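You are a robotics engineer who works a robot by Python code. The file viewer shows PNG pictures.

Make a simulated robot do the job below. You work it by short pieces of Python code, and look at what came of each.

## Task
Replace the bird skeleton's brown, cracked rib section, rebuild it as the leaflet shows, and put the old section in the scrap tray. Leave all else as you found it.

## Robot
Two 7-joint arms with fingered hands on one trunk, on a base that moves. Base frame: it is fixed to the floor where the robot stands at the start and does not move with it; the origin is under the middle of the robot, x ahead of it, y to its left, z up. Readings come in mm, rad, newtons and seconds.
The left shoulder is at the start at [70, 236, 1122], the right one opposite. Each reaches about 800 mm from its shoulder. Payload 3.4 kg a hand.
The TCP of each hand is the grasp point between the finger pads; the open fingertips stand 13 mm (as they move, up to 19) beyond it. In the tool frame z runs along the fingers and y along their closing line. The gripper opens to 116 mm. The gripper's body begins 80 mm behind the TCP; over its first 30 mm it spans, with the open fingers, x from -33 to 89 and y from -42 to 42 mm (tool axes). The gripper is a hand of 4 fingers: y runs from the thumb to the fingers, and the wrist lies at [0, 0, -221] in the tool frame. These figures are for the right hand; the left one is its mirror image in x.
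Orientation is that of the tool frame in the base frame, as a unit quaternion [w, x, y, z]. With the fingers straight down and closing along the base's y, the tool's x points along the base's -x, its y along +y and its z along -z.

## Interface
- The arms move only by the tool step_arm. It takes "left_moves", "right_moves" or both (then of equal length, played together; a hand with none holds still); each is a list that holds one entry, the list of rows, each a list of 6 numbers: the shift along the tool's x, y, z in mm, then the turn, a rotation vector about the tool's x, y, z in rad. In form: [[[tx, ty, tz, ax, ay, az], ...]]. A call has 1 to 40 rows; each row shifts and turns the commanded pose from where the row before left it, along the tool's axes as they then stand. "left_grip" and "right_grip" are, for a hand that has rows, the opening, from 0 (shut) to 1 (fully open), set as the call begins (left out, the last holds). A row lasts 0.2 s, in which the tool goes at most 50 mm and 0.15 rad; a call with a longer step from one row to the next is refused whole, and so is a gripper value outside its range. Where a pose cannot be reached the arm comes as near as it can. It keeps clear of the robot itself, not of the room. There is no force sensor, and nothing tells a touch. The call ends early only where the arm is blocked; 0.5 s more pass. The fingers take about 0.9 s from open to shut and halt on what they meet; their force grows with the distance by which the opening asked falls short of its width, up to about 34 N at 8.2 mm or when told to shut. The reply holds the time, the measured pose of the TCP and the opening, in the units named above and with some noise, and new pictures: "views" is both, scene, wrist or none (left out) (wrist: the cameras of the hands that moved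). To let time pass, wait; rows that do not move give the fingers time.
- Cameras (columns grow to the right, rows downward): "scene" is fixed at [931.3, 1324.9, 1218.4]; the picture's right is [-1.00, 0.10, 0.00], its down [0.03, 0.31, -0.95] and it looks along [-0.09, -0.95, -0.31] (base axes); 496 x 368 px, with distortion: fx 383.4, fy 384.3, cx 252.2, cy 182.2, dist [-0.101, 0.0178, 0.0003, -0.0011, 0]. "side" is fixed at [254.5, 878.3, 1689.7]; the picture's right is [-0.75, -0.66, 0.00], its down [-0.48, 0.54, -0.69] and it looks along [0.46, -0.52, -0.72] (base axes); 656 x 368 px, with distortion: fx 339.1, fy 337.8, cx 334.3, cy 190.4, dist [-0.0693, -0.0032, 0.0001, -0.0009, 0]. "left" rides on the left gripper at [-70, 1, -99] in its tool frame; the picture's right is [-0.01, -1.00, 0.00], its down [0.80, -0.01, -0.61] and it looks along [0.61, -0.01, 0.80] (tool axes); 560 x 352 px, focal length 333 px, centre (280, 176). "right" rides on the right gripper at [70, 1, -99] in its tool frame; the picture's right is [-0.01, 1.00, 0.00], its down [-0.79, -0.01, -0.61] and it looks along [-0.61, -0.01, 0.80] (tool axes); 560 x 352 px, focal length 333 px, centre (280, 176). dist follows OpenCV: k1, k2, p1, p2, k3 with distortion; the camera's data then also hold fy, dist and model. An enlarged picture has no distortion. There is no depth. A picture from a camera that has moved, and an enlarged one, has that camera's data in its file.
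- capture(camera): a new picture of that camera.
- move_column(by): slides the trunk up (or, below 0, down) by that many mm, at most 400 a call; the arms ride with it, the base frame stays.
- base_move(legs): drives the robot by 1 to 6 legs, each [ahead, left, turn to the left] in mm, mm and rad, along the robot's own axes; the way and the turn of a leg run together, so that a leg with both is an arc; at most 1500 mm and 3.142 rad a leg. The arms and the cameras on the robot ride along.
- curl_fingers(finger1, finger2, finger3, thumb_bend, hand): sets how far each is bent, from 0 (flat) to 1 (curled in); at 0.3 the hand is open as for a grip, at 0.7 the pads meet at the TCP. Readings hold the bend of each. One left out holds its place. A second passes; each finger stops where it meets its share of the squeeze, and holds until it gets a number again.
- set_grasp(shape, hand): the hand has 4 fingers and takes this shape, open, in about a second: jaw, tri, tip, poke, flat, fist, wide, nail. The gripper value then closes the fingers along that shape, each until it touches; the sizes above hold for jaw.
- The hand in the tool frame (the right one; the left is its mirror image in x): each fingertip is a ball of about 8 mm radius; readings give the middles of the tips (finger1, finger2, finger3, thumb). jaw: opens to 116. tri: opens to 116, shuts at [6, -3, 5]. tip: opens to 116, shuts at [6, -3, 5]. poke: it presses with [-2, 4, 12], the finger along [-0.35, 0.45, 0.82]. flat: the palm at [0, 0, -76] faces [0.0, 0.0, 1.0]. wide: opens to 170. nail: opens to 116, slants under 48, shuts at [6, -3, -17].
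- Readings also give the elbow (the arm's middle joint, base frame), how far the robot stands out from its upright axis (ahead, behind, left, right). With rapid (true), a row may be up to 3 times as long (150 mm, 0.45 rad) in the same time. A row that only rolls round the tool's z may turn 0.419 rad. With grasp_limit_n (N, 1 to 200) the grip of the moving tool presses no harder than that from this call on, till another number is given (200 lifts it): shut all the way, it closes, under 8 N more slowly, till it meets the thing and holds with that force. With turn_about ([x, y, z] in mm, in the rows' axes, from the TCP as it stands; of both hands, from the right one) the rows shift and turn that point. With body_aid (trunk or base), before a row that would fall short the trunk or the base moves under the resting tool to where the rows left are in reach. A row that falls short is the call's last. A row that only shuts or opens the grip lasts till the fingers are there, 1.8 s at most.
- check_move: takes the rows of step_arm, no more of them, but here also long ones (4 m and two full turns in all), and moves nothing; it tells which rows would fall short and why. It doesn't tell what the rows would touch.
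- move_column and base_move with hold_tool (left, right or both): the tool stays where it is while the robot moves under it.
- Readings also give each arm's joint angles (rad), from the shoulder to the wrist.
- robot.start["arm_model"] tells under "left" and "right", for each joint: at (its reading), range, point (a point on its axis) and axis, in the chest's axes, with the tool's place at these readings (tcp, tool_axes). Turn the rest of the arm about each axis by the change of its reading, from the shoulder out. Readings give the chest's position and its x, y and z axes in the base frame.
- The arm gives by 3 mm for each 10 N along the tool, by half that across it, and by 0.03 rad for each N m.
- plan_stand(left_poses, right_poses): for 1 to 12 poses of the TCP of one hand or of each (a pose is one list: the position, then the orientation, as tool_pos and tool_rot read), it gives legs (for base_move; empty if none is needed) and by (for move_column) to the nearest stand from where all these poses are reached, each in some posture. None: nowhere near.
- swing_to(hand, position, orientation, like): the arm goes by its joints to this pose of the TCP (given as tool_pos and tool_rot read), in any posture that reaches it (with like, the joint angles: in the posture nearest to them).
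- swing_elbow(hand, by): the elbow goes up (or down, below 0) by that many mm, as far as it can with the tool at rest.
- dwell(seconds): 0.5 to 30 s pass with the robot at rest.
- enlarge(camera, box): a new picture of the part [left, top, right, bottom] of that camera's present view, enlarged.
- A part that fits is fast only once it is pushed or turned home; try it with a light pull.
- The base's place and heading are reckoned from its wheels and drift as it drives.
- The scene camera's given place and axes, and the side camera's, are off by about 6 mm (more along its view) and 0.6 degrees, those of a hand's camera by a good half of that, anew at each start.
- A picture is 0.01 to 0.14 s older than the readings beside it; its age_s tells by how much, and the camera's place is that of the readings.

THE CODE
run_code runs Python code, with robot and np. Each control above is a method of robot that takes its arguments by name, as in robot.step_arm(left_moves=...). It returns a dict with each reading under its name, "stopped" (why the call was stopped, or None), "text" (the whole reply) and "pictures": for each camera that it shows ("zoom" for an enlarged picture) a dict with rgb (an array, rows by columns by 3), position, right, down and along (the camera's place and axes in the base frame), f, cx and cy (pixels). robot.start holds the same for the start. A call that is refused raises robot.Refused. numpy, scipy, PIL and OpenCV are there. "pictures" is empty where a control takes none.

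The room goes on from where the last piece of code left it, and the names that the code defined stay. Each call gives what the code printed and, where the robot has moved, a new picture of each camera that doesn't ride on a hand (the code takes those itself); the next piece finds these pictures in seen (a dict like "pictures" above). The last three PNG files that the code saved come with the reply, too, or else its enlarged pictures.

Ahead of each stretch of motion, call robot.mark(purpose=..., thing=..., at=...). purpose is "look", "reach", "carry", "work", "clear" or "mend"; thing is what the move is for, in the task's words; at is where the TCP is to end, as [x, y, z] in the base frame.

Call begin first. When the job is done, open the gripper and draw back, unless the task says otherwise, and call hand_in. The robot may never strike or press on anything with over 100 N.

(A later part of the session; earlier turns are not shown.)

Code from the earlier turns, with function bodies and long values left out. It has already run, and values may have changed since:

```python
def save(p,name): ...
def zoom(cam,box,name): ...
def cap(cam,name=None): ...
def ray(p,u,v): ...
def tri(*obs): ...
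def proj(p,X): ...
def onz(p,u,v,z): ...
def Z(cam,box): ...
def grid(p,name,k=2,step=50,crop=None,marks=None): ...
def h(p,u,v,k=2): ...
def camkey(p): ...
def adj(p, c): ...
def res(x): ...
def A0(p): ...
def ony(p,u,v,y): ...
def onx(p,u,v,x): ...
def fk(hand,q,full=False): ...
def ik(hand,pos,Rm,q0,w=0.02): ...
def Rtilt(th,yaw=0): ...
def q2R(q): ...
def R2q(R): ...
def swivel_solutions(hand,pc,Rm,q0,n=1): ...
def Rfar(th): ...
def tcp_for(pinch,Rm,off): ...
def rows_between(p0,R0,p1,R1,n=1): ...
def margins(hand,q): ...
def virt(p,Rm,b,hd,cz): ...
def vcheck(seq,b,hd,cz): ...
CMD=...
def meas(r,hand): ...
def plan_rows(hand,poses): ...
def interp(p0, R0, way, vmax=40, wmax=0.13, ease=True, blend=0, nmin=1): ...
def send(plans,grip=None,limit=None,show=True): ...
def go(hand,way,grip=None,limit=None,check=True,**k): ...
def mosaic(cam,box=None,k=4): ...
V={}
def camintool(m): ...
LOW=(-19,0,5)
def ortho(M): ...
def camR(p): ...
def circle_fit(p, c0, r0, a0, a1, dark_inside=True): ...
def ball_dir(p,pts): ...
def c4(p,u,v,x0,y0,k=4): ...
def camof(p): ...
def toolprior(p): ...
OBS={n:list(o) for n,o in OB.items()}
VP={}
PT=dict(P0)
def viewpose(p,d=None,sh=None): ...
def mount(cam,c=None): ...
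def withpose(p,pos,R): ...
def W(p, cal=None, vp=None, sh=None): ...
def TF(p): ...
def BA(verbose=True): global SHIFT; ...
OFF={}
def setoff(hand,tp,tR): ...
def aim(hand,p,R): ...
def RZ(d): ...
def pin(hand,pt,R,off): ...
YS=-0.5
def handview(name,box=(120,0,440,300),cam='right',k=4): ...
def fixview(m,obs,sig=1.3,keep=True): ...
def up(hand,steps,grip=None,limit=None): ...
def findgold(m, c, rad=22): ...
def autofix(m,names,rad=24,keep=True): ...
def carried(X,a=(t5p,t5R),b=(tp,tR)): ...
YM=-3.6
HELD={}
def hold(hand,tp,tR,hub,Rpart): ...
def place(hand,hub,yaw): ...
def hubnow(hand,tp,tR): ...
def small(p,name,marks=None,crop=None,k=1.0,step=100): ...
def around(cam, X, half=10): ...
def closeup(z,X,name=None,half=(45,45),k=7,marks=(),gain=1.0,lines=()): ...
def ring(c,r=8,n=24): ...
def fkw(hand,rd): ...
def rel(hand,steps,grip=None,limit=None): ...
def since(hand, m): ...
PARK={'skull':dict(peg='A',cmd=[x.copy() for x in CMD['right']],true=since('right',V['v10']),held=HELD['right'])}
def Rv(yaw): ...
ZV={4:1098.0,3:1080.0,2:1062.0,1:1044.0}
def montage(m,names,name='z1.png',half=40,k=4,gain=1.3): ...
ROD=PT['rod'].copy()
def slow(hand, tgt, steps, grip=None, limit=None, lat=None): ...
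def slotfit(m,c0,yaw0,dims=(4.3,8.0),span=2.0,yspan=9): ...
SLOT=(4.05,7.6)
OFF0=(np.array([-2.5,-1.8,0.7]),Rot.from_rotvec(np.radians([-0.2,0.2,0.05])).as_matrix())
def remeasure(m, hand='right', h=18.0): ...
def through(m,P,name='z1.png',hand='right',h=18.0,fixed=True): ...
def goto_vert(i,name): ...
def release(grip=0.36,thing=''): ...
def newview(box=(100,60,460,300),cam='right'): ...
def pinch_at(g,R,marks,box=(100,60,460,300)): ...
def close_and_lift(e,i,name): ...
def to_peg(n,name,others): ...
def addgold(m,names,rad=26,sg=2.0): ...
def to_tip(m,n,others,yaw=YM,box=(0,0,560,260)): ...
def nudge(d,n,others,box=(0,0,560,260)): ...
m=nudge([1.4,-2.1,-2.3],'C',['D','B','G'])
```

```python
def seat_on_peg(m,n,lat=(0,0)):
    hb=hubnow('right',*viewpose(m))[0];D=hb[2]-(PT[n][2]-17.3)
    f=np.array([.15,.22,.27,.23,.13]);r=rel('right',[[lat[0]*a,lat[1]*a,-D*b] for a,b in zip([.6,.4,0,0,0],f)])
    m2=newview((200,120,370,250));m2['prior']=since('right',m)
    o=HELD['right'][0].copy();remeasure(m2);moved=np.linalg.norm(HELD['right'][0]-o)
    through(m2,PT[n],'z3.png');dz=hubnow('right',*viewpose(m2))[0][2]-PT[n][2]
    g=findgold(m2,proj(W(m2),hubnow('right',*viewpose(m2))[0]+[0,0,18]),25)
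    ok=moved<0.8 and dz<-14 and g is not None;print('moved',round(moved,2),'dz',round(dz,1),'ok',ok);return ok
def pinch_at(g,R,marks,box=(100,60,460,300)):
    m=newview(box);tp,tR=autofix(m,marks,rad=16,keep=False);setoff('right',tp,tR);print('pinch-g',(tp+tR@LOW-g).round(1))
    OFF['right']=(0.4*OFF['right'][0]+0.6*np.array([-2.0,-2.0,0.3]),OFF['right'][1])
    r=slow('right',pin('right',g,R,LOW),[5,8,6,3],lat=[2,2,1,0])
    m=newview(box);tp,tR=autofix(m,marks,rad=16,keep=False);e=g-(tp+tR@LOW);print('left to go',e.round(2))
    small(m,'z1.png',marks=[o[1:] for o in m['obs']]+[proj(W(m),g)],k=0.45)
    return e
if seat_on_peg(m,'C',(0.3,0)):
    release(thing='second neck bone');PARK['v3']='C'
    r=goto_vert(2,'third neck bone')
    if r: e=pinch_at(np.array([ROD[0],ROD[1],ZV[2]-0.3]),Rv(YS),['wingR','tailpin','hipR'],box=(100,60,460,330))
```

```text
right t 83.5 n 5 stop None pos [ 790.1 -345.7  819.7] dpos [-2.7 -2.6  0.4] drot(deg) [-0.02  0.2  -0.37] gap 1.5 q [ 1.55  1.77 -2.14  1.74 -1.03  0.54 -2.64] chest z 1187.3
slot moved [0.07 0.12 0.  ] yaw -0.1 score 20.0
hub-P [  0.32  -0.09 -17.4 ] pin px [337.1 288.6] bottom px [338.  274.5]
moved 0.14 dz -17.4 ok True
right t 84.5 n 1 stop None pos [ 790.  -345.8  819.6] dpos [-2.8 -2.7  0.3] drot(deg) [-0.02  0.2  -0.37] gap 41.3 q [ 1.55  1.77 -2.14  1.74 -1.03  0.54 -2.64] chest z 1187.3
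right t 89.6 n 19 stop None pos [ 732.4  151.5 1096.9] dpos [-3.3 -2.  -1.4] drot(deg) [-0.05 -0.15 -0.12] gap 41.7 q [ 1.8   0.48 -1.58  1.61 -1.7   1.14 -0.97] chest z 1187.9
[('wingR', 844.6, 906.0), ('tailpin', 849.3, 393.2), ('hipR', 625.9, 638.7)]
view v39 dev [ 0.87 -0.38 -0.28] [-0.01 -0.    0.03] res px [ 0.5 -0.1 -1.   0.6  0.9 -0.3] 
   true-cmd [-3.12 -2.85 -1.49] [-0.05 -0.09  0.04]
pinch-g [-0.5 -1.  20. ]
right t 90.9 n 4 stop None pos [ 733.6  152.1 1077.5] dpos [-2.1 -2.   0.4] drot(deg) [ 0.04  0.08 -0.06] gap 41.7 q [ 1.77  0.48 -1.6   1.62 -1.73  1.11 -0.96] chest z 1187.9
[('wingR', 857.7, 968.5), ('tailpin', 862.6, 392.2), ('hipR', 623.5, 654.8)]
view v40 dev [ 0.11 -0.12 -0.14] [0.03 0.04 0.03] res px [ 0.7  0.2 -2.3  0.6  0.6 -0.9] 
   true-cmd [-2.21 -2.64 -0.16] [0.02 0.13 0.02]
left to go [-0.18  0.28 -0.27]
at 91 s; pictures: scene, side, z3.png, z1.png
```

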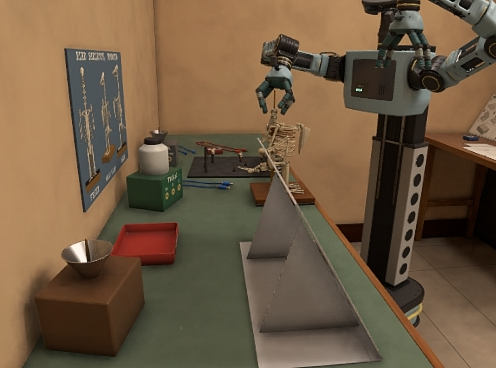

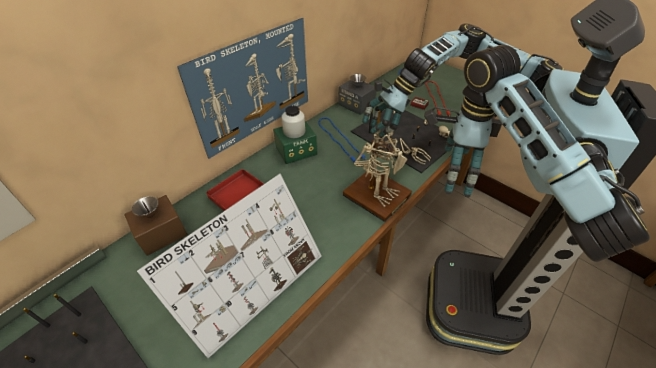

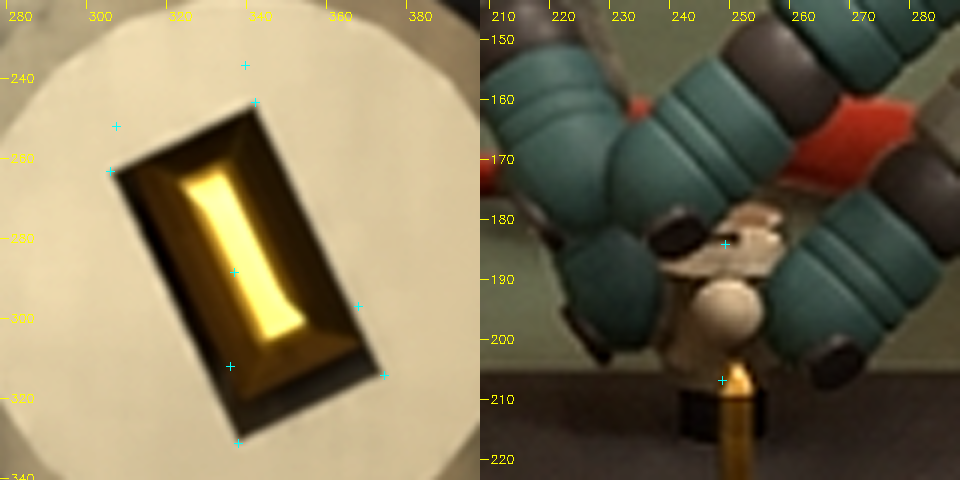

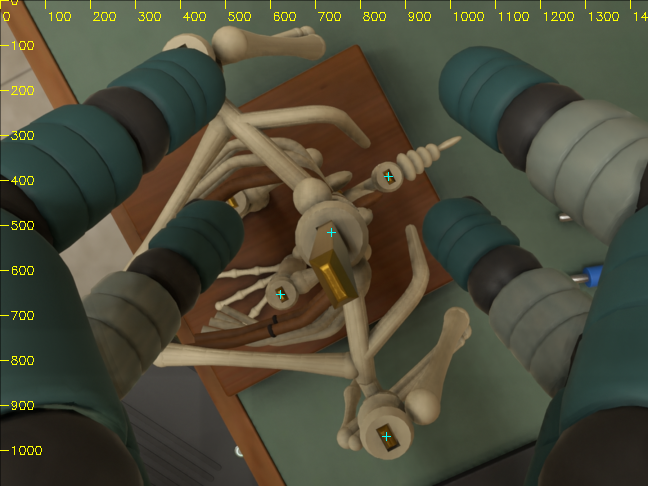

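```python
def close_and_lift(e,i,name):
    p,R=CMD['right'];e=np.array(e)*[1,1,0.7]
    if np.linalg.norm(e)<0.6: r=rel('right',[[0,0,0]],grip=0,limit=5)
    else: r=send({'right':[(p+e,R)]*8},{'right':0},limit=5)
    print(r['right_fingertips'])
    m=newview((100,60,460,330));tp,tR=autofix(m,['wingR','tailpin'],rad=16,keep=False);g=tp+tR@LOW;print('pinch',g.round(2))
    hold('right',tp,tR,(ROD[0],ROD[1],ZV[i]-9.8),RZ(YS))
    D=ROD[2]+10-(ZV[i]-9.8);robot.mark(purpose='work',thing=name+' (slide it off the rod)',at=(tp+[0,0,D]).round().tolist())
    n=int(np.ceil((D-12)/13));steps=[2,5]+[(D-12)/n]*n+[5]
    lead=np.minimum(np.cumsum(steps)/30,1)*0.4;lead=np.diff(np.r_[0,lead])
    r=rel('right',[[a,0,s] for a,s in zip(lead,steps)]);print(r['right_fingertips'])
    m=newview();tp,tR=autofix(m,['wingR','tailpin','hipR'],rad=14,keep=False)
    o=HELD['right'][0].copy();cn=remeasure(m);through(m,ROD,'z3.png')
    ft=r['right_fingertips'];return np.linalg.norm(HELD['right'][0]-o)<0.9 and 23<ft[1][1]-ft[2][1]<29
def to_peg(n,name,others):
    OFF['right']=(np.array([-2.0,-2.3,1.0]),OFF0[1]);P=PT[n].copy()
    robot.mark(purpose='carry',thing=name,at=(place('right',P-[0,0,18],YM)[0]).round().tolist())
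    r=go('right',[place('right',(740,45,1140),YM),place('right',P+[0,10,95],YM),place('right',P+[0,0,50],YM),place('right',P+[0,0,25],YM)],blend=20)
    if not r: return
    m=newview((0,0,560,352));print(r['right_fingertips'])
    tp,tR=autofix(m,others,rad=22,keep=False)
    cn=remeasure(m);through(m,P,'z2.png')
    small(m,'z1.png',marks=[o[1:] for o in m['obs']],k=0.3,step=400)
    return m
ok=close_and_lift(e,2,'third neck bone');print(ok)
if ok: m=to_peg('D','third neck bone',['E','B','G','F','I'])
```

```text
right t 93.3 n 1 stop None pos [ 732.4  153.2 1076. ] dpos [-3.3 -0.9 -1.1] drot(deg) [-0.14  0.1   0.03] gap 0.6 q [ 1.77  0.48 -1.6   1.62 -1.73  1.11 -0.96] chest z 1187.9
[[18.6, 7.8, 4.9], [-18.7, 13.8, 3.9], [-19.3, -12.2, 5.5], [18.8, -4.3, 4.2]]
[('wingR', 860.3, 975.6), ('tailpin', 864.1, 393.6)]
view v41 dev [ 0.61 -0.46 -0.12] [0.01 0.07 0.05] res px [ 1.2 -0.2 -1.6  0.4] 
   true-cmd [-2.37 -2.   -1.24] [-0.06  0.14  0.12]
pinch [ 727.32  140.84 1060.9 ]
right t 95.6 n 9 stop None pos [ 733.7  151.5 1166. ] dpos [-2.4 -2.6  0.7] drot(deg) [-0.14  0.1   0.03] gap 0.0 q [ 1.89  0.43 -1.49  1.49 -1.59  1.26 -1.05] chest z 1187.9
[[18.6, 7.8, 4.9], [-19.3, 13.3, 3.9], [-19.3, -12.2, 5.5], [18.9, -3.0, 3.9]]
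[('wingR', 808.8, 778.5), ('tailpin', 828.9, 396.4), ('hipR', 645.7, 599.4)]
view v42 dev [ 0.5 -0.   0. ] [0.04 0.01 0.01] res px [ 1.1  0.3 -0.8  0.6 -0.4 -1.5] 
   true-cmd [-1.61 -2.53  0.47] [-0.05  0.13  0.05]
slot moved [-0.26 -0.32  0.  ] yaw -2.9 score 19.0
hub-P [ 0.88 -0.83 11.7 ] pin px [728.8 507.3] bottom px [739.1 517.8]
True
right t 100.2 n 16 stop None pos [ 794.6 -283.2  862.4] dpos [-2.4 -1.9  1.6] drot(deg) [-0.25  0.18  0.07] gap 0.0 q [ 1.45  1.72 -1.92  1.89 -1.29  0.59 -2.26] chest z 1188.4
[[18.6, 7.8, 4.9], [-19.3, 13.3, 3.9], [-19.3, -12.2, 5.5], [18.9, -3.0, 3.9]]
[('E', 814.9, 388.1), ('B', 339.4, 692.9)]
view v43 dev [ 0.41 -0.1   0.43] [ 0.    0.02 -0.06] res px [ 1.4  0.7 -1.2 -0.7] 
   true-cmd [-2.38 -2.85  1.89] [-0.19  0.21  0.12]
slot moved [0.2  0.13 0.  ] yaw -0.5 score 19.8
hub-P [-0.17 -0.42 25.89] pin px [1138.3  736.5] bottom px [1140.1  755.9]
at 100 s; pictures: scene, side, z3.png, z2.png, z1.png
```

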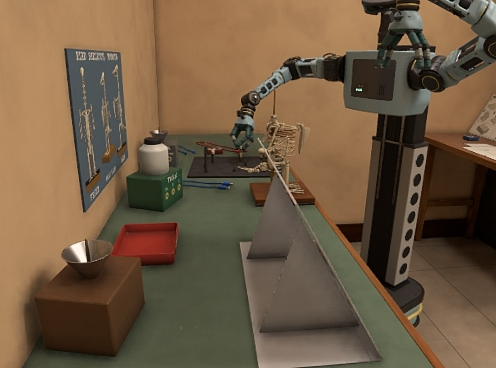

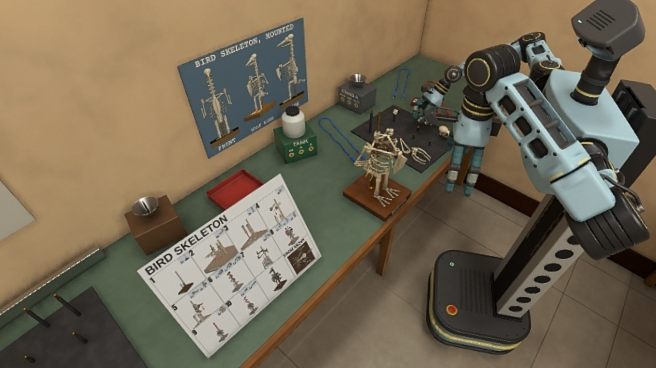

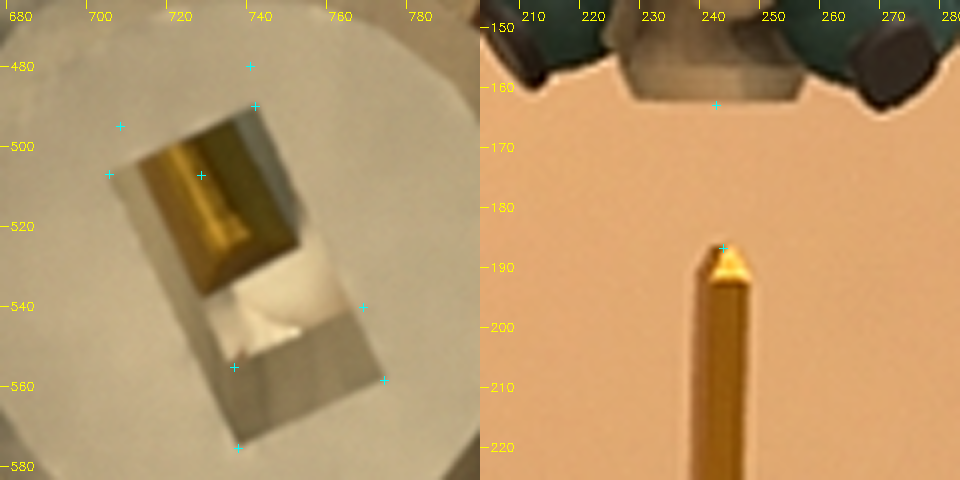

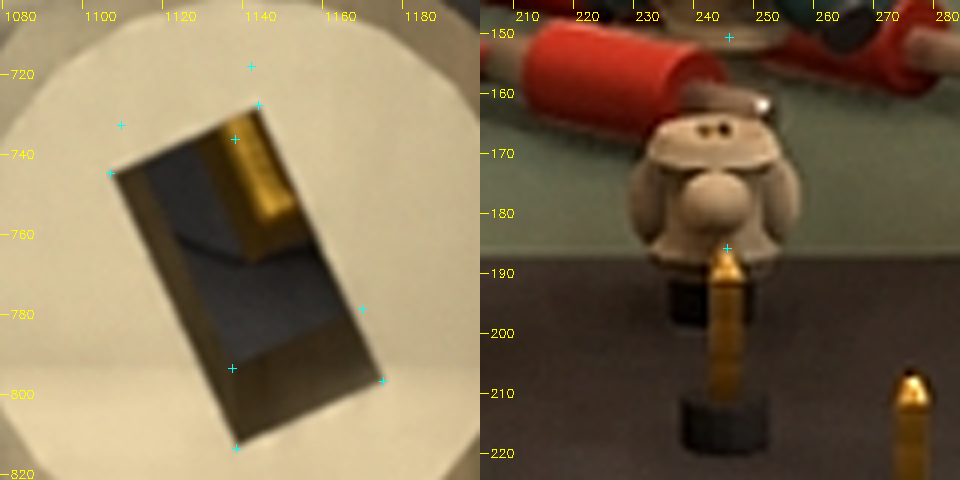

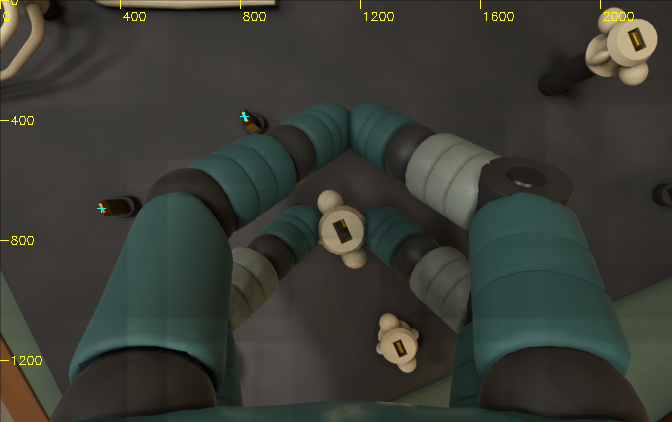

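```python
def raise_held(dz,m,hand='right'):
    tp,tR=viewpose(m);o,Rr=HELD[hand];HELD[hand]=(o+tR.T@np.array([0,0,dz]),Rr)
raise_held(0.9,m)
OBS['D'].append((m,1141.7,738.5,1.3))
for o in m['obs']: OBS[o[0]].append((m,o[1],o[2],2.0))
BA(False)
def to_tip(m,n,others,yaw=YM,box=(0,0,560,260),nom=(-2.0,-2.3,1.2),gap=3.0):
    P=PT[n].copy();tp,tR=viewpose(m);setoff('right',tp,tR);print(hubnow('right',tp,tR)[0]-P,hubnow('right',tp,tR)[1])
    OFF['right']=(0.5*OFF['right'][0]+0.5*np.array(nom),OFF['right'][1])
    r=slow('right',place('right',P+[0,0,gap],yaw),[6,8,5,2.5],lat=[2,2,1,0])
    m=newview(box);tp,tR=autofix(m,others,rad=22,keep=False);through(m,P);return m
m=to_tip(m,'D',['E','B'])
```

```text
[-0.443 -0.041 26.289] [ 0.015 -0.016 -4.025]
right t 101.4 n 4 stop None pos [ 794.2 -284.6  839.1] dpos [-2.8 -3.3  1.4] drot(deg) [-0.17  0.2  -0.23] gap 0.0 q [ 1.42  1.68 -1.96  1.84 -1.24  0.52 -2.32] chest z 1188.4
[('E', 758.5, 348.5), ('B', 211.3, 700.1)]
view v44 dev [ 1.55 -0.09  0.32] [ 0.    0.01 -0.03] res px [ 1.  -0.  -0.6 -0.1] 
   true-cmd [-1.85 -2.99  1.01] [-0.07  0.24 -0.23]
hub-P [ 0.38 -0.44  2.67] pin px [1135.2  752.9] bottom px [1140.1  756.6]
at 101 s; pictures: scene, side, z1.png
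```

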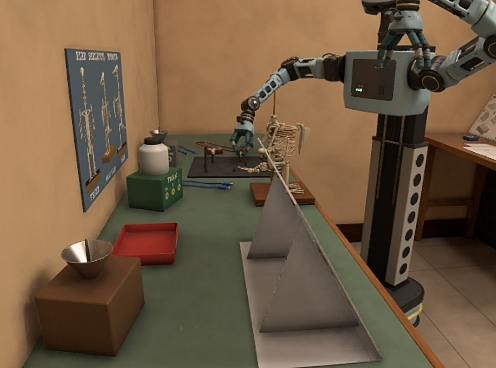

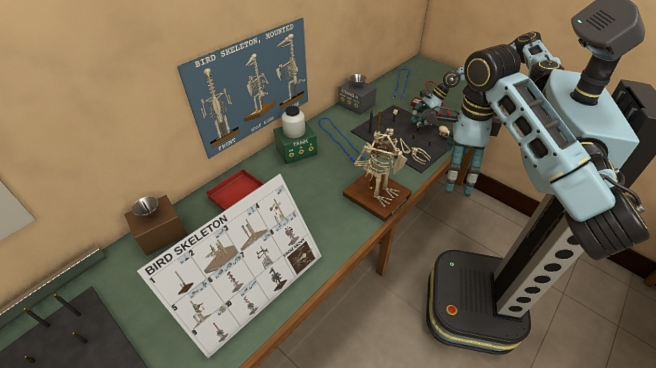

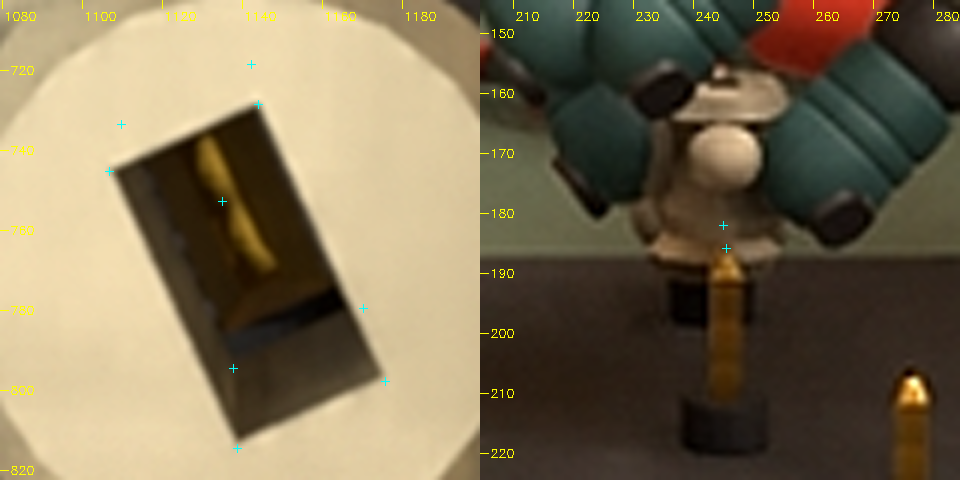

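```python
if seat_on_peg(m,'D',(-0.2,0.4)):
    release(thing='third neck bone');PARK['v2']='D'
    r=goto_vert(1,'lowest neck bone')
    if r: e=pinch_at(np.array([ROD[0],ROD[1],ZV[1]-0.2]),Rv(YS),['wingR','tailpin','hipR'],box=(100,60,460,345))
```

```text
right t 102.9 n 5 stop None pos [ 795.2 -283.2  818.4] dpos [-1.6 -2.3  0.7] drot(deg) [-0.09  0.29  0.24] gap 0.0 q [ 1.39  1.63 -2.    1.79 -1.18  0.46 -2.39] chest z 1188.4
slot moved [-0.01  0.14  0.  ] yaw -0.3 score 20.4
hub-P [  0.23   0.31 -17.45] pin px [339.6 293.7] bottom px [339.5 275.6]
moved 0.14 dz -17.4 ok True
right t 103.9 n 1 stop None pos [ 795.2 -283.1  818.1] dpos [-1.6 -2.2  0.4] drot(deg) [-0.19  0.24  0.21] gap 42.3 q [ 1.39  1.63 -2.    1.79 -1.18  0.46 -2.4 ] chest z 1188.4
right t 108.7 n 17 stop None pos [ 734.   152.7 1079.1] dpos [-1.7 -0.8 -1.2] drot(deg) [-0.28  0.23  0.26] gap 42.5 q [ 1.75  0.48 -1.58  1.62 -1.74  1.12 -0.96] chest z 1189.6
[('wingR', 856.2, 969.0), ('tailpin', 858.7, 393.4), ('hipR', 619.9, 653.3)]
view v46 dev [-0.19 -0.56 -0.75] [-0.06  0.01  0.01] res px [-0.3 -0.5 -0.8  1.   1.4  0.4] 
   true-cmd [-2.37 -1.66 -2.5 ] [-0.29  0.2   0.3 ]
pinch-g [ 0.2  0.1 19. ]
right t 109.9 n 4 stop None pos [ 732.5  151.6 1060.7] dpos [-2.9 -2.   1.1] drot(deg) [-0.36  0.07 -0.07] gap 42.5 q [ 1.72  0.48 -1.6   1.64 -1.78  1.1  -0.93] chest z 1189.6
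[('wingR', 888.1, 1025.9), ('tailpin', 872.5, 386.9), ('hipR', 620.1, 666.1)]
view v47 dev [-0.07 -0.38 -0.83] [-0.04  0.01  0.02] res px [-0.2 -0.3 -1.2  0.7  1.8  0.1] 
   true-cmd [-3.65 -2.13 -0.3 ] [-0.37  0.14  0.06]
left to go [ 1.53  0.26 -0.53]
at 110 s; pictures: scene, side, z3.png, z1.png
```

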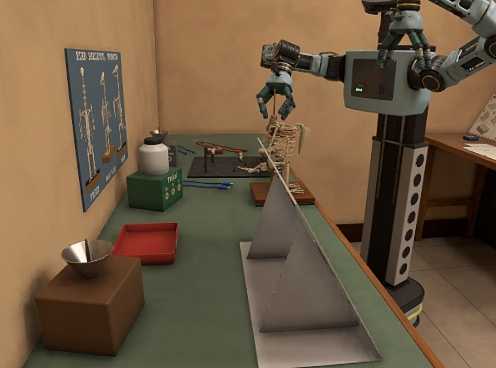

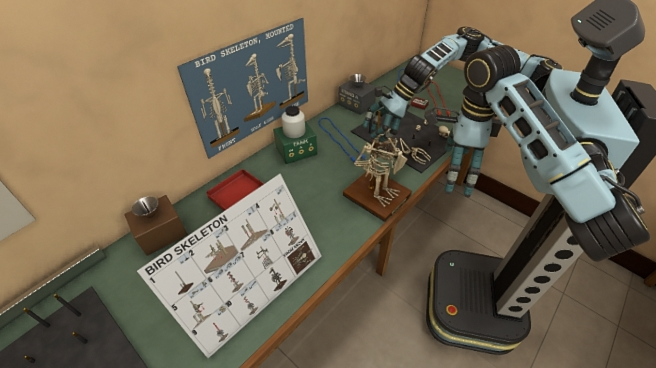

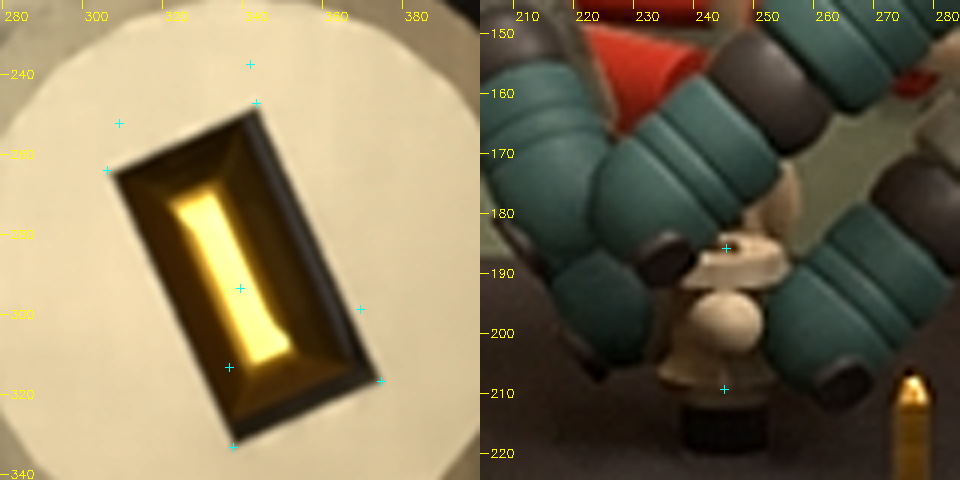

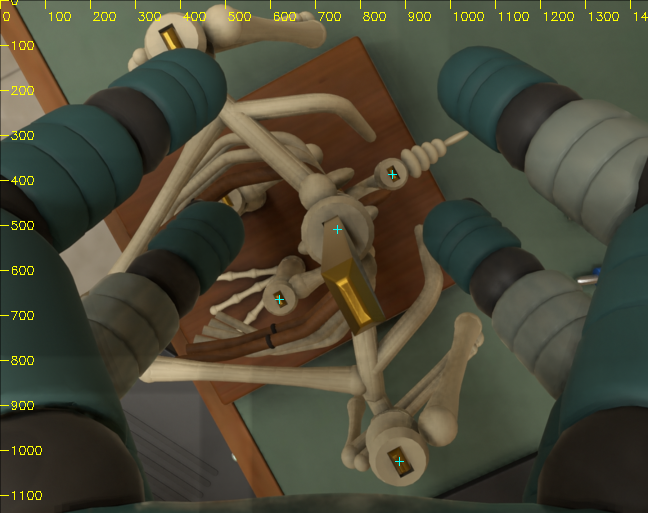

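```python
ok=close_and_lift(e,1,'lowest neck bone');print(ok)
if ok: m=to_peg('E','lowest neck bone',['B','F','I','G'])
```

```text
right t 112.1 n 8 stop None pos [ 734.3  152.4 1059.6] dpos [-2.6 -1.5  0.4] drot(deg) [-0.36  0.07 -0.07] gap 3.0 q [ 1.72  0.49 -1.6   1.63 -1.78  1.1  -0.94] chest z 1189.6
[[19.5, 7.0, 4.5], [-19.2, 13.4, 4.8], [-19.2, -14.7, 5.0], [17.3, -6.0, 4.0]]
[('wingR', 867.3, 1043.6), ('tailpin', 859.9, 391.4)]
view v48 dev [ 0.05 -0.61 -0.79] [-0.05  0.04  0.  ] res px [ 0.2 -0.6 -0.1  1.7] 
   true-cmd [-2.32 -2.48 -1.55] [-0.42  0.13  0.01]
pinch [ 728.61  140.16 1042.72]
right t 114.9 n 11 stop None pos [ 736.9  150.1 1164.7] dpos [-0.4 -3.8 -0.7] drot(deg) [-0.56  0.2  -0.06] gap 1.9 q [ 1.88  0.43 -1.49  1.49 -1.6   1.26 -1.05] chest z 1190.0
[[18.8, 6.2, 4.0], [-19.2, 11.7, 5.7], [-18.4, -13.8, 5.0], [18.9, -5.4, 4.7]]
[('wingR', 798.5, 782.0), ('tailpin', 819.0, 396.1), ('hipR', 635.8, 600.8)]
view v49 dev [ 0.21  0.26 -0.28] [0.02 0.03 0.01] res px [ 0.9 -0.3 -1.   1.3 -0.2 -1. ] 
   true-cmd [-1.   -2.83 -0.76] [-0.45  0.21  0.05]
slot moved [ 0.1  -0.25  0.  ] yaw -2.1 score 19.0
hub-P [ 1.8  -0.62 10.81] pin px [712.7 511.4] bottom px [728.3 516.1]
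True
right t 119.3 n 15 stop None pos [ 780.5 -222.9  861.7] dpos [-2.1 -1.6  1. ] drot(deg) [-0.42  0.01 -0.1 ] gap 1.9 q [ 1.29  1.63 -1.77  2.02 -1.62  0.54 -1.83] chest z 1185.0
[[18.8, 6.2, 4.0], [-19.2, 11.7, 5.7], [-18.4, -13.8, 5.0], [18.9, -5.4, 4.7]]
[]
slot moved [0.1  0.15 0.  ] yaw -0.6 score 21.5
hub-P [ 0.24  0.41 24.62] pin px [1127.   742.9] bottom px [1128.4  754.5]
at 119 s; pictures: scene, side, z3.png, z2.png, z1.png
```

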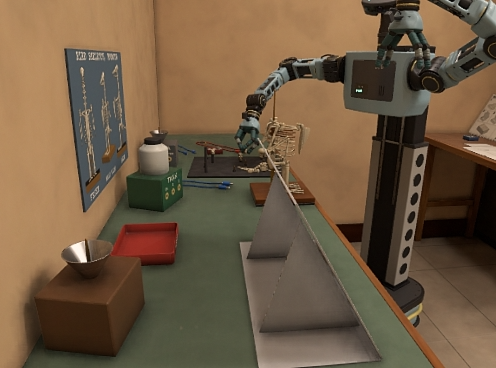

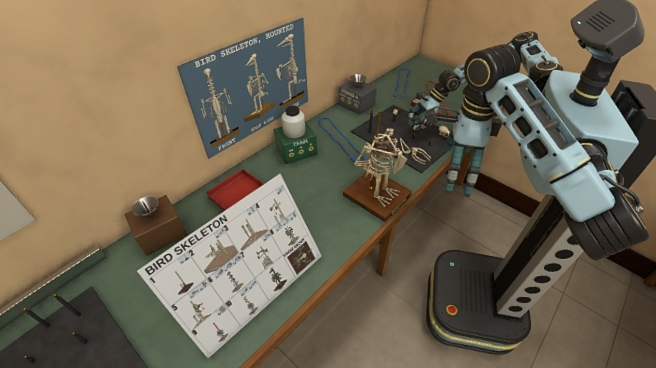

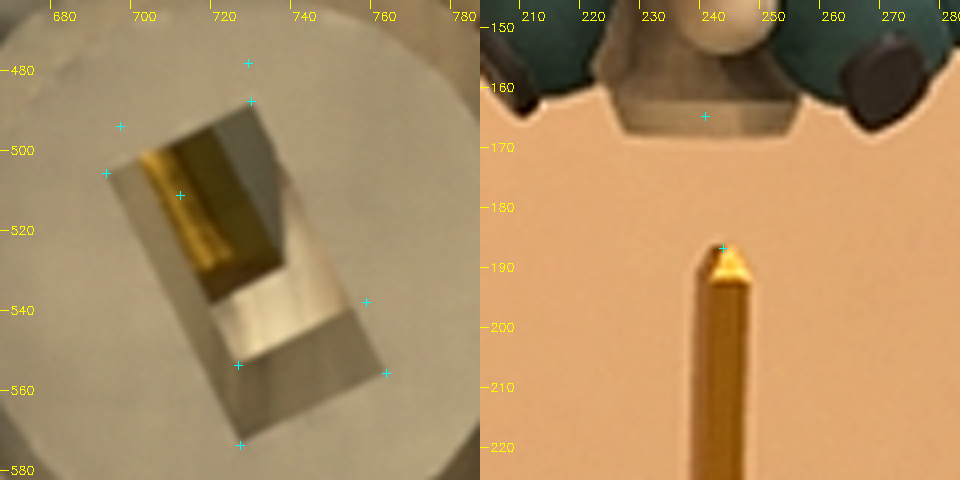

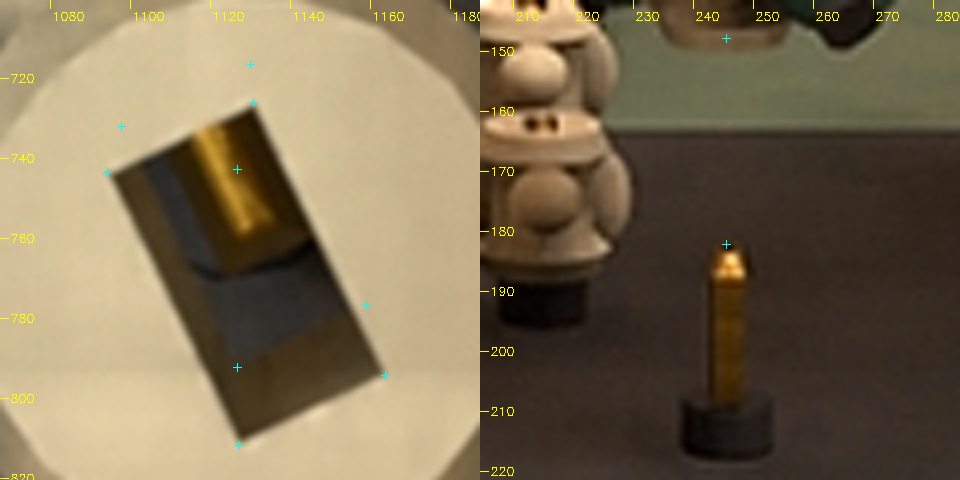

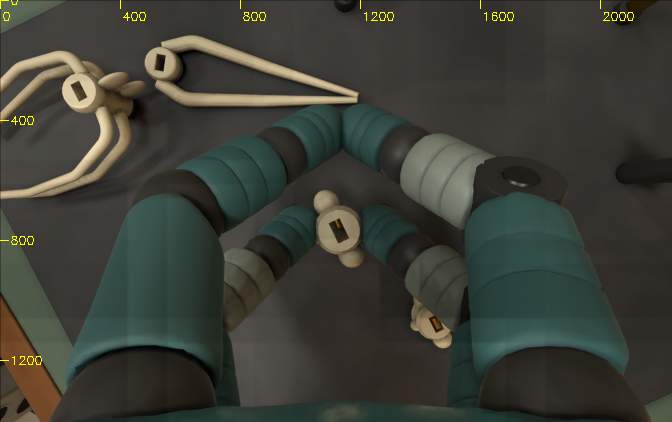

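```python
mE=m
raise_held(-0.3,m)
fixview(m,[('E',1123.3,741.3)])
m=to_tip(m,'E',['B'],box=(0,0,400,260));mE2=m
```

```text
view v50 dev [ 0.29 -0.4   0.02] [-0. -0.  0.] res px [0.2 0.1] 
   true-cmd [-1.62 -2.4   0.63] [-0.33  0.03 -0.02]
[ 0.536  0.007 24.336] [-0.122 -0.171 -4.244]
right t 120.5 n 4 stop None pos [ 780.8 -222.2  839.6] dpos [-1.4 -0.8  0.5] drot(deg) [-0.61 -0.11 -0.27] gap 1.9 q [ 1.25  1.59 -1.79  1.98 -1.62  0.48 -1.84] chest z 1185.0
[]
hub-P [-0.3   1.41  2.98] pin px [1136.4  761.5] bottom px [1128.4  754.3]
at 121 s; pictures: scene, side, z1.png
```

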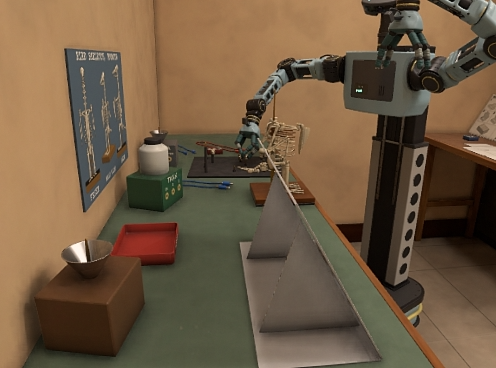

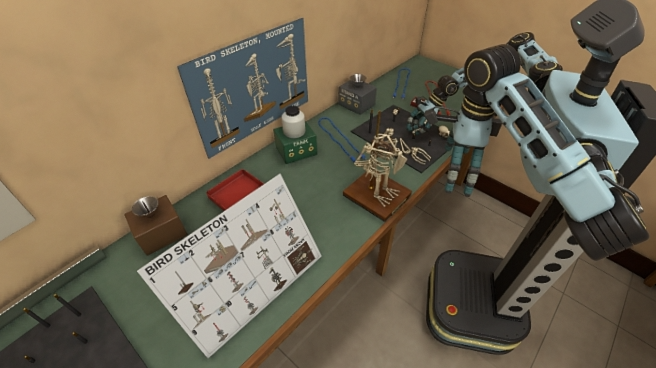

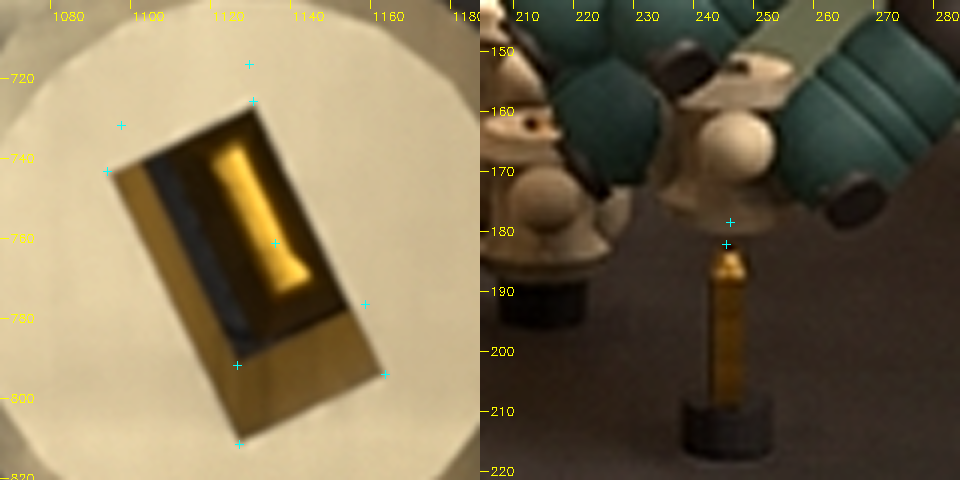

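```python
ok=seat_on_peg(m,'E',(0.3,-0.3))
if ok:
    release(thing='lowest neck bone');PARK['v1']='E'
J_=PT['J'].copy();ZG=1026.5
def chk(hand,way):
    c=robot.check_move(**{hand+'_moves':[plan_rows(hand,way)]});print(c['text'].split('\n')[0][:300])
OFF['right']=OFF0
for nm,Rg,off in[('far42',lambda y:RZ(90+y)@Rfar(42),LOW),('far48',lambda y:RZ(90+y)@Rfar(48),LOW)]:
    way=[pin('right',(727,40,1100),Rg(YS),off),pin('right',(727,140.5,ZG),Rg(YS),off),pin('right',(727,140.5,1150),Rg(YS),off),pin('right',(830,0,1120),Rg(YM),off),pin('right',J_+[0,0,60],Rg(YM),off),pin('right',J_+[0,0,-11],Rg(YM),off)]
    print(nm);chk('right',way)
    q=np.array([1.3,1.0,-1.7,.8,-.9,1.0,-2.7])
    pc=RZ(-27.76)@(way[-1][0]-[220,-115,1187]);q,e_,mg=swivel_solutions('right',pc,RZ(-27.76)@way[-1][1],q);print(q.round(2),e_,mg)
```

```text
right t 121.9 n 5 stop None pos [ 780.2 -222.7  819.7] dpos [-2.3 -1.   0.9] drot(deg) [-0.58 -0.   -0.07] gap 1.9 q [ 1.22  1.55 -1.82  1.93 -1.63  0.42 -1.85] chest z 1185.0
slot moved [-0.05  0.    0.  ] yaw -0.3 score 19.6
hub-P [  0.01   0.71 -17.83] pin px [332.8 295.4] bottom px [328.  274.5]
moved 0.05 dz -17.8 ok True
right t 122.8 n 1 stop None pos [ 780.2 -222.7  819.8] dpos [-2.3 -1.   1. ] drot(deg) [-0.35 -0.12 -0.17] gap 41.0 q [ 1.22  1.55 -1.82  1.93 -1.63  0.42 -1.85] chest z 1185.0
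far42
every row is in reach
[ 0.97  0.72 -0.61  0.79 -1.56  1.34 -2.83] 0.037614475596282025 0.17528248101161958
far48
every row is in reach
[ 0.9   0.69 -0.45  0.77 -1.56  1.36 -2.9 ] 0.08263287565666494 0.09811536697120982
at 123 s; pictures: scene, side, z3.png
```

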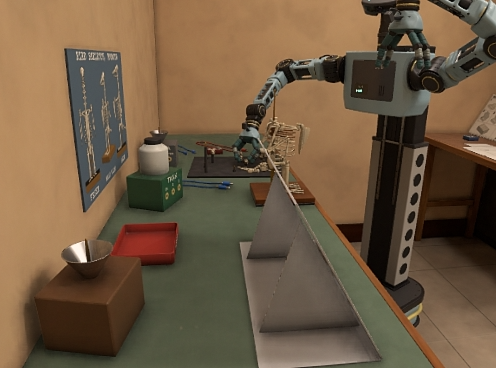

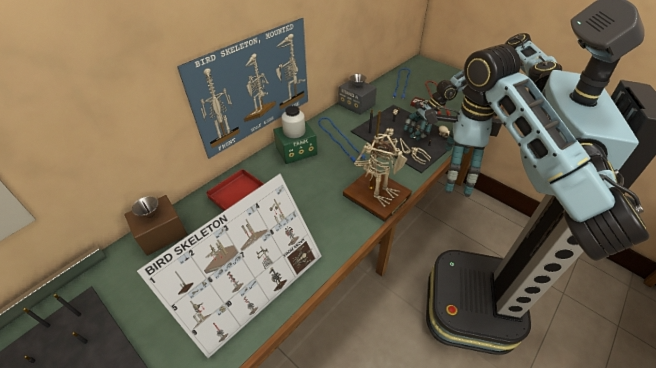

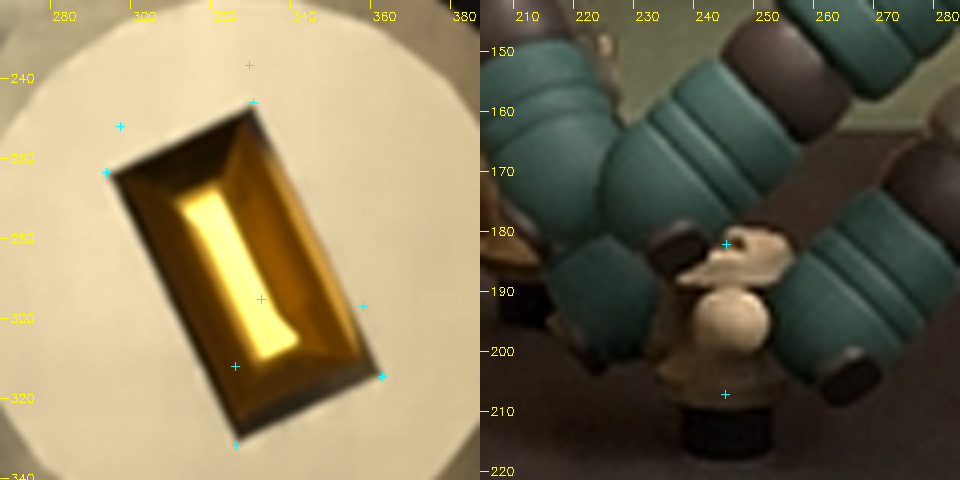

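```python
def Rg(y): return RZ(90+y)@Rfar(42)
OFF['right']=OFF0
g=np.array([ROD[0],ROD[1],ZG])
robot.mark(purpose='reach',thing='shoulder frame with wings and breastbone',at=tcp_for(g,Rg(YS),LOW).round().tolist())
p,R=CMD['right']
way=[(p+[0,0,45],R),pin('right',g+[0,-125,68],Rg(YS),LOW),pin('right',g+[0,-30,62],Rg(YS),LOW),pin('right',g+[0,0,42],Rg(YS),LOW),pin('right',g+[0,0,22],Rg(YS),LOW)]
r=go('right',way,grip=0.32,blend=18)
if r:
    m=newview((60,0,500,352));tp,tR=autofix(m,['wingR','tailpin','hipR','wingL','stpin'],rad=14,keep=False);print(tp+tR@LOW-g)
    small(m,'z1.png',marks=[o[1:] for o in m['obs']]+[proj(W(m),g),proj(W(m),ROD)],k=0.55,step=200)
    s=mosaic('scene',[235,60,325,150],6);small(s,'z2.png',k=1.3)
```

```text
right t 127.4 n 16 stop None pos [ 727.   152.8 1063.9] dpos [-2.9 -0.3 -0.3] drot(deg) [ 0.    0.18 -0.07] gap 36.7 q [ 1.63  0.6  -1.51  1.59 -1.45  0.93 -1.68] chest z 1181.8
[('wingR', 776.4, 1312.2), ('tailpin', 1046.9, 786.1), ('hipR', 695.0, 913.9), ('wingL', 774.4, 257.5)]
view v53 dev [ 0.34 -0.12 -0.5 ] [-0.17  0.04  0.07] res px [ 1.1 -1.  -1.6  2.   0.7  2.2 -0.6 -0.8] 
   true-cmd [-2.87 -1.5  -1.39] [-0.15  0.22  0.06]
[-0.375  0.318 19.899]
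at 127 s; pictures: scene, side, z1.png, z2.png
```

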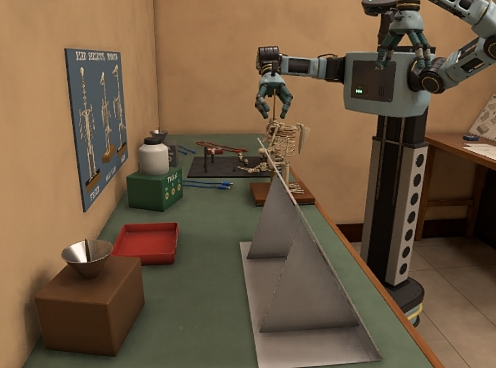

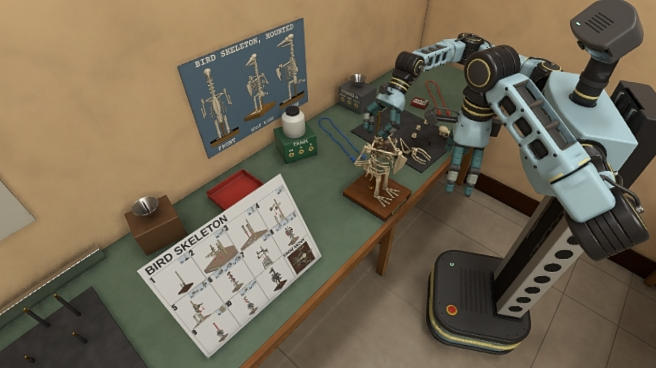

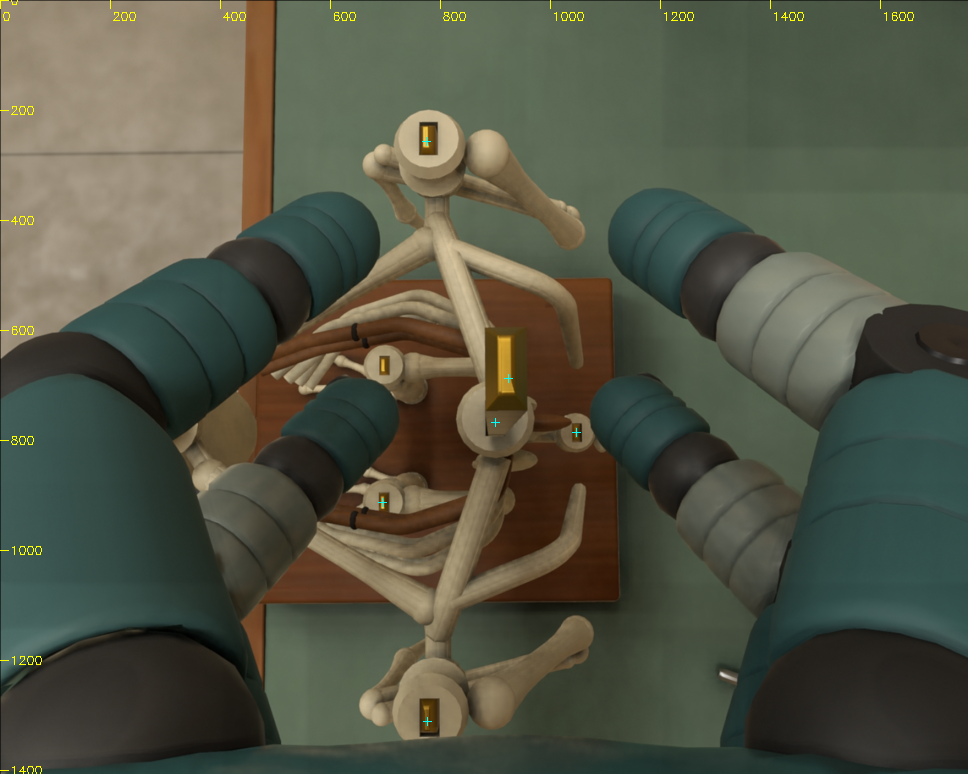

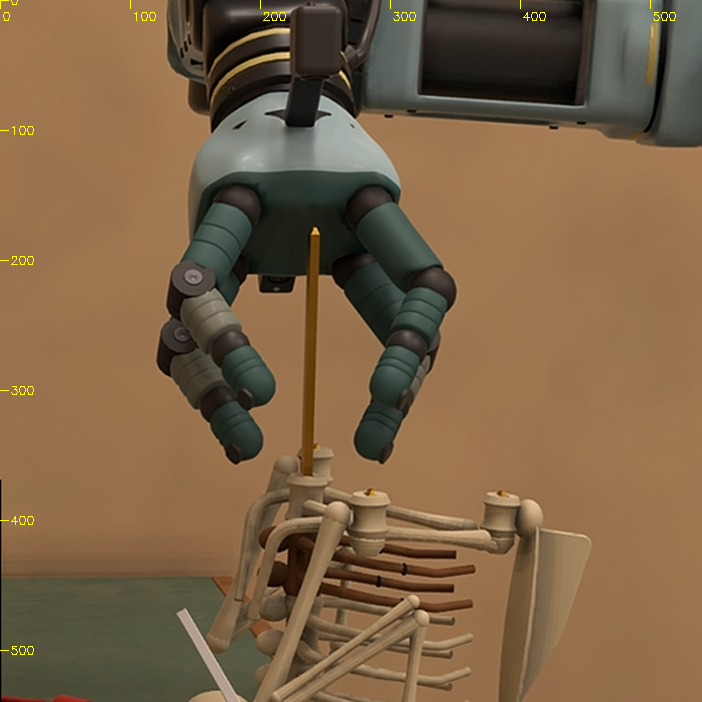

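```python
def pinfit(m,n,dims=(3.5,7.0),dz=-3.0,yaw=None,span=1.6):
    # the pin's outline below its pointed tip, as a rectangle; gives the tip's place in the picture
    P=PT[n];yaw=(YS if n in('rod','wingL','wingR','stpin','tailpin','hipL','hipR') else YM) if yaw is None else yaw
    c,yw,sc,cn=slotfit(m,P+[0,0,dz],yaw,dims,span=span,yspan=0)
    return proj(W(m),c-[0,0,dz]),sc
montage(m,['rod','wingL','wingR','hipL','hipR','tailpin'],half=80,k=2)
for n in['wingL','wingR','hipL','hipR','tailpin']: print(n,pinfit(m,n,SLOT,-1.0,span=1.2))
```

```text
rod [923.3 689. ]; wingL [773.8 256.7]; wingR [ 777.4 1311.1]; hipL [695.4 664.6]; hipR [695.7 916.1]; tailpin [1045.4  788.2]; 
wingL (array([777.827, 247.76 ]), np.float64(16.878589630126953))
wingR (array([ 780.123, 1305.394]), np.float64(16.111433029174805))
hipL (array([697.835, 663.276]), np.float64(12.560049057006836))
hipR (array([697.052, 912.579]), np.float64(2.896843910217285))
tailpin (array([1049.609,  786.091]), np.float64(13.368204116821289))
at 127 s; pictures: z1.png
```

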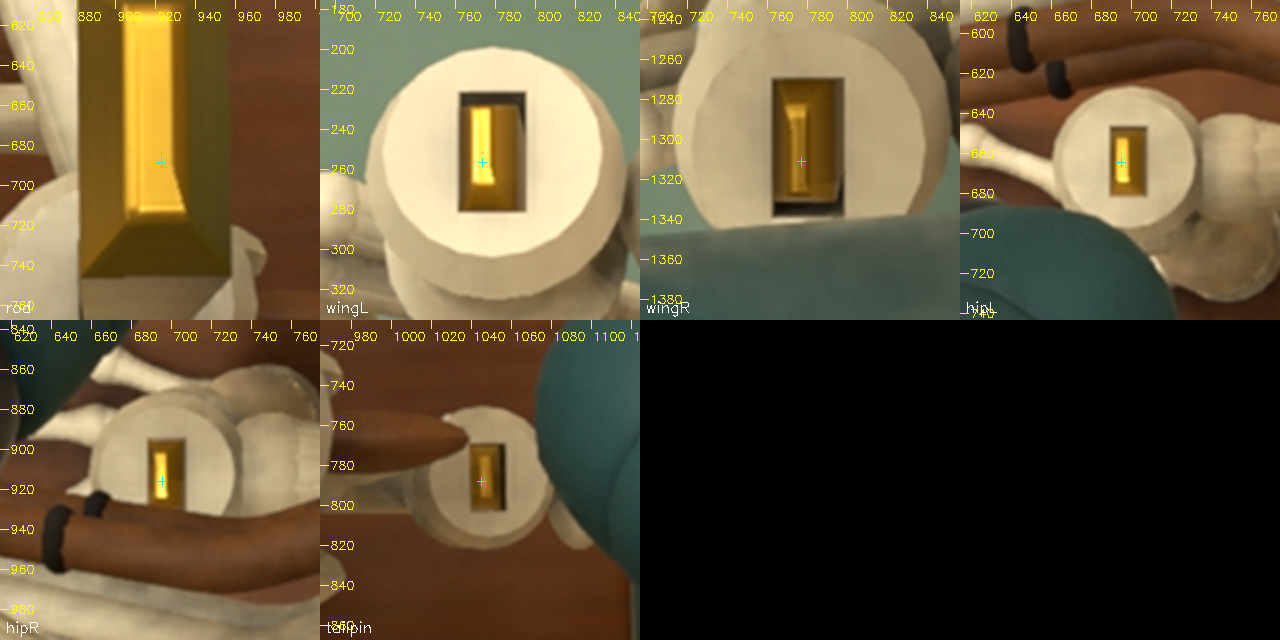

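```python
tp,tR=fixview(m,[('rod',918,662),('wingL',773.5,248.5),('wingR',775.5,1304.5),('hipL',695.5,663.5),('hipR',695,913),('tailpin',1047,786)],sig=1.5)
setoff('right',tp,tR);OFF['right']=(0.5*OFF['right'][0]+0.5*np.array([-2.5,-2.0,0.0]),OFF['right'][1])
r=slow('right',pin('right',g,Rg(YS),LOW),[5,8,5,2],lat=[2,2,1,0])
m=newview((60,0,500,352));m['prior']=since('right',V['v53']);tp,tR=viewpose(m);print(tp+tR@LOW-g)
montage(m,['rod','wingL','hipL','tailpin'],half=100,k=1.6) if False else None
small(m,'z1.png',marks=[proj(W(m),PT[n]) for n in('rod','wingL','hipL','tailpin')]+[proj(W(m),g)],crop=(600,100,1200,1000),k=0.9)
s=around('scene',g);closeup(s,g,'z2.png',half=(90,60),k=5,marks=[g])
```

```text
view v53 dev [ 0.48 -1.08 -0.71] [0.01 0.09 0.05] res px [ 0.4  0.  -0.9  0.8  0.6 -0.1 -0.2 -1.2  0.5  0.8 -1.4  0. ] 
   true-cmd [-2.73 -2.46 -1.61] [0.03 0.27 0.05]
right t 128.6 n 4 stop None pos [ 726.2  152.1 1043.8] dpos [-3.8 -1.4  0.1] drot(deg) [-0.39 -0.06  0.07] gap 36.7 q [ 1.6   0.6  -1.53  1.59 -1.48  0.9  -1.68] chest z 1181.8
[ 0.211  0.122 -0.977]
at 129 s; pictures: scene, side, z1.png, z2.png
```

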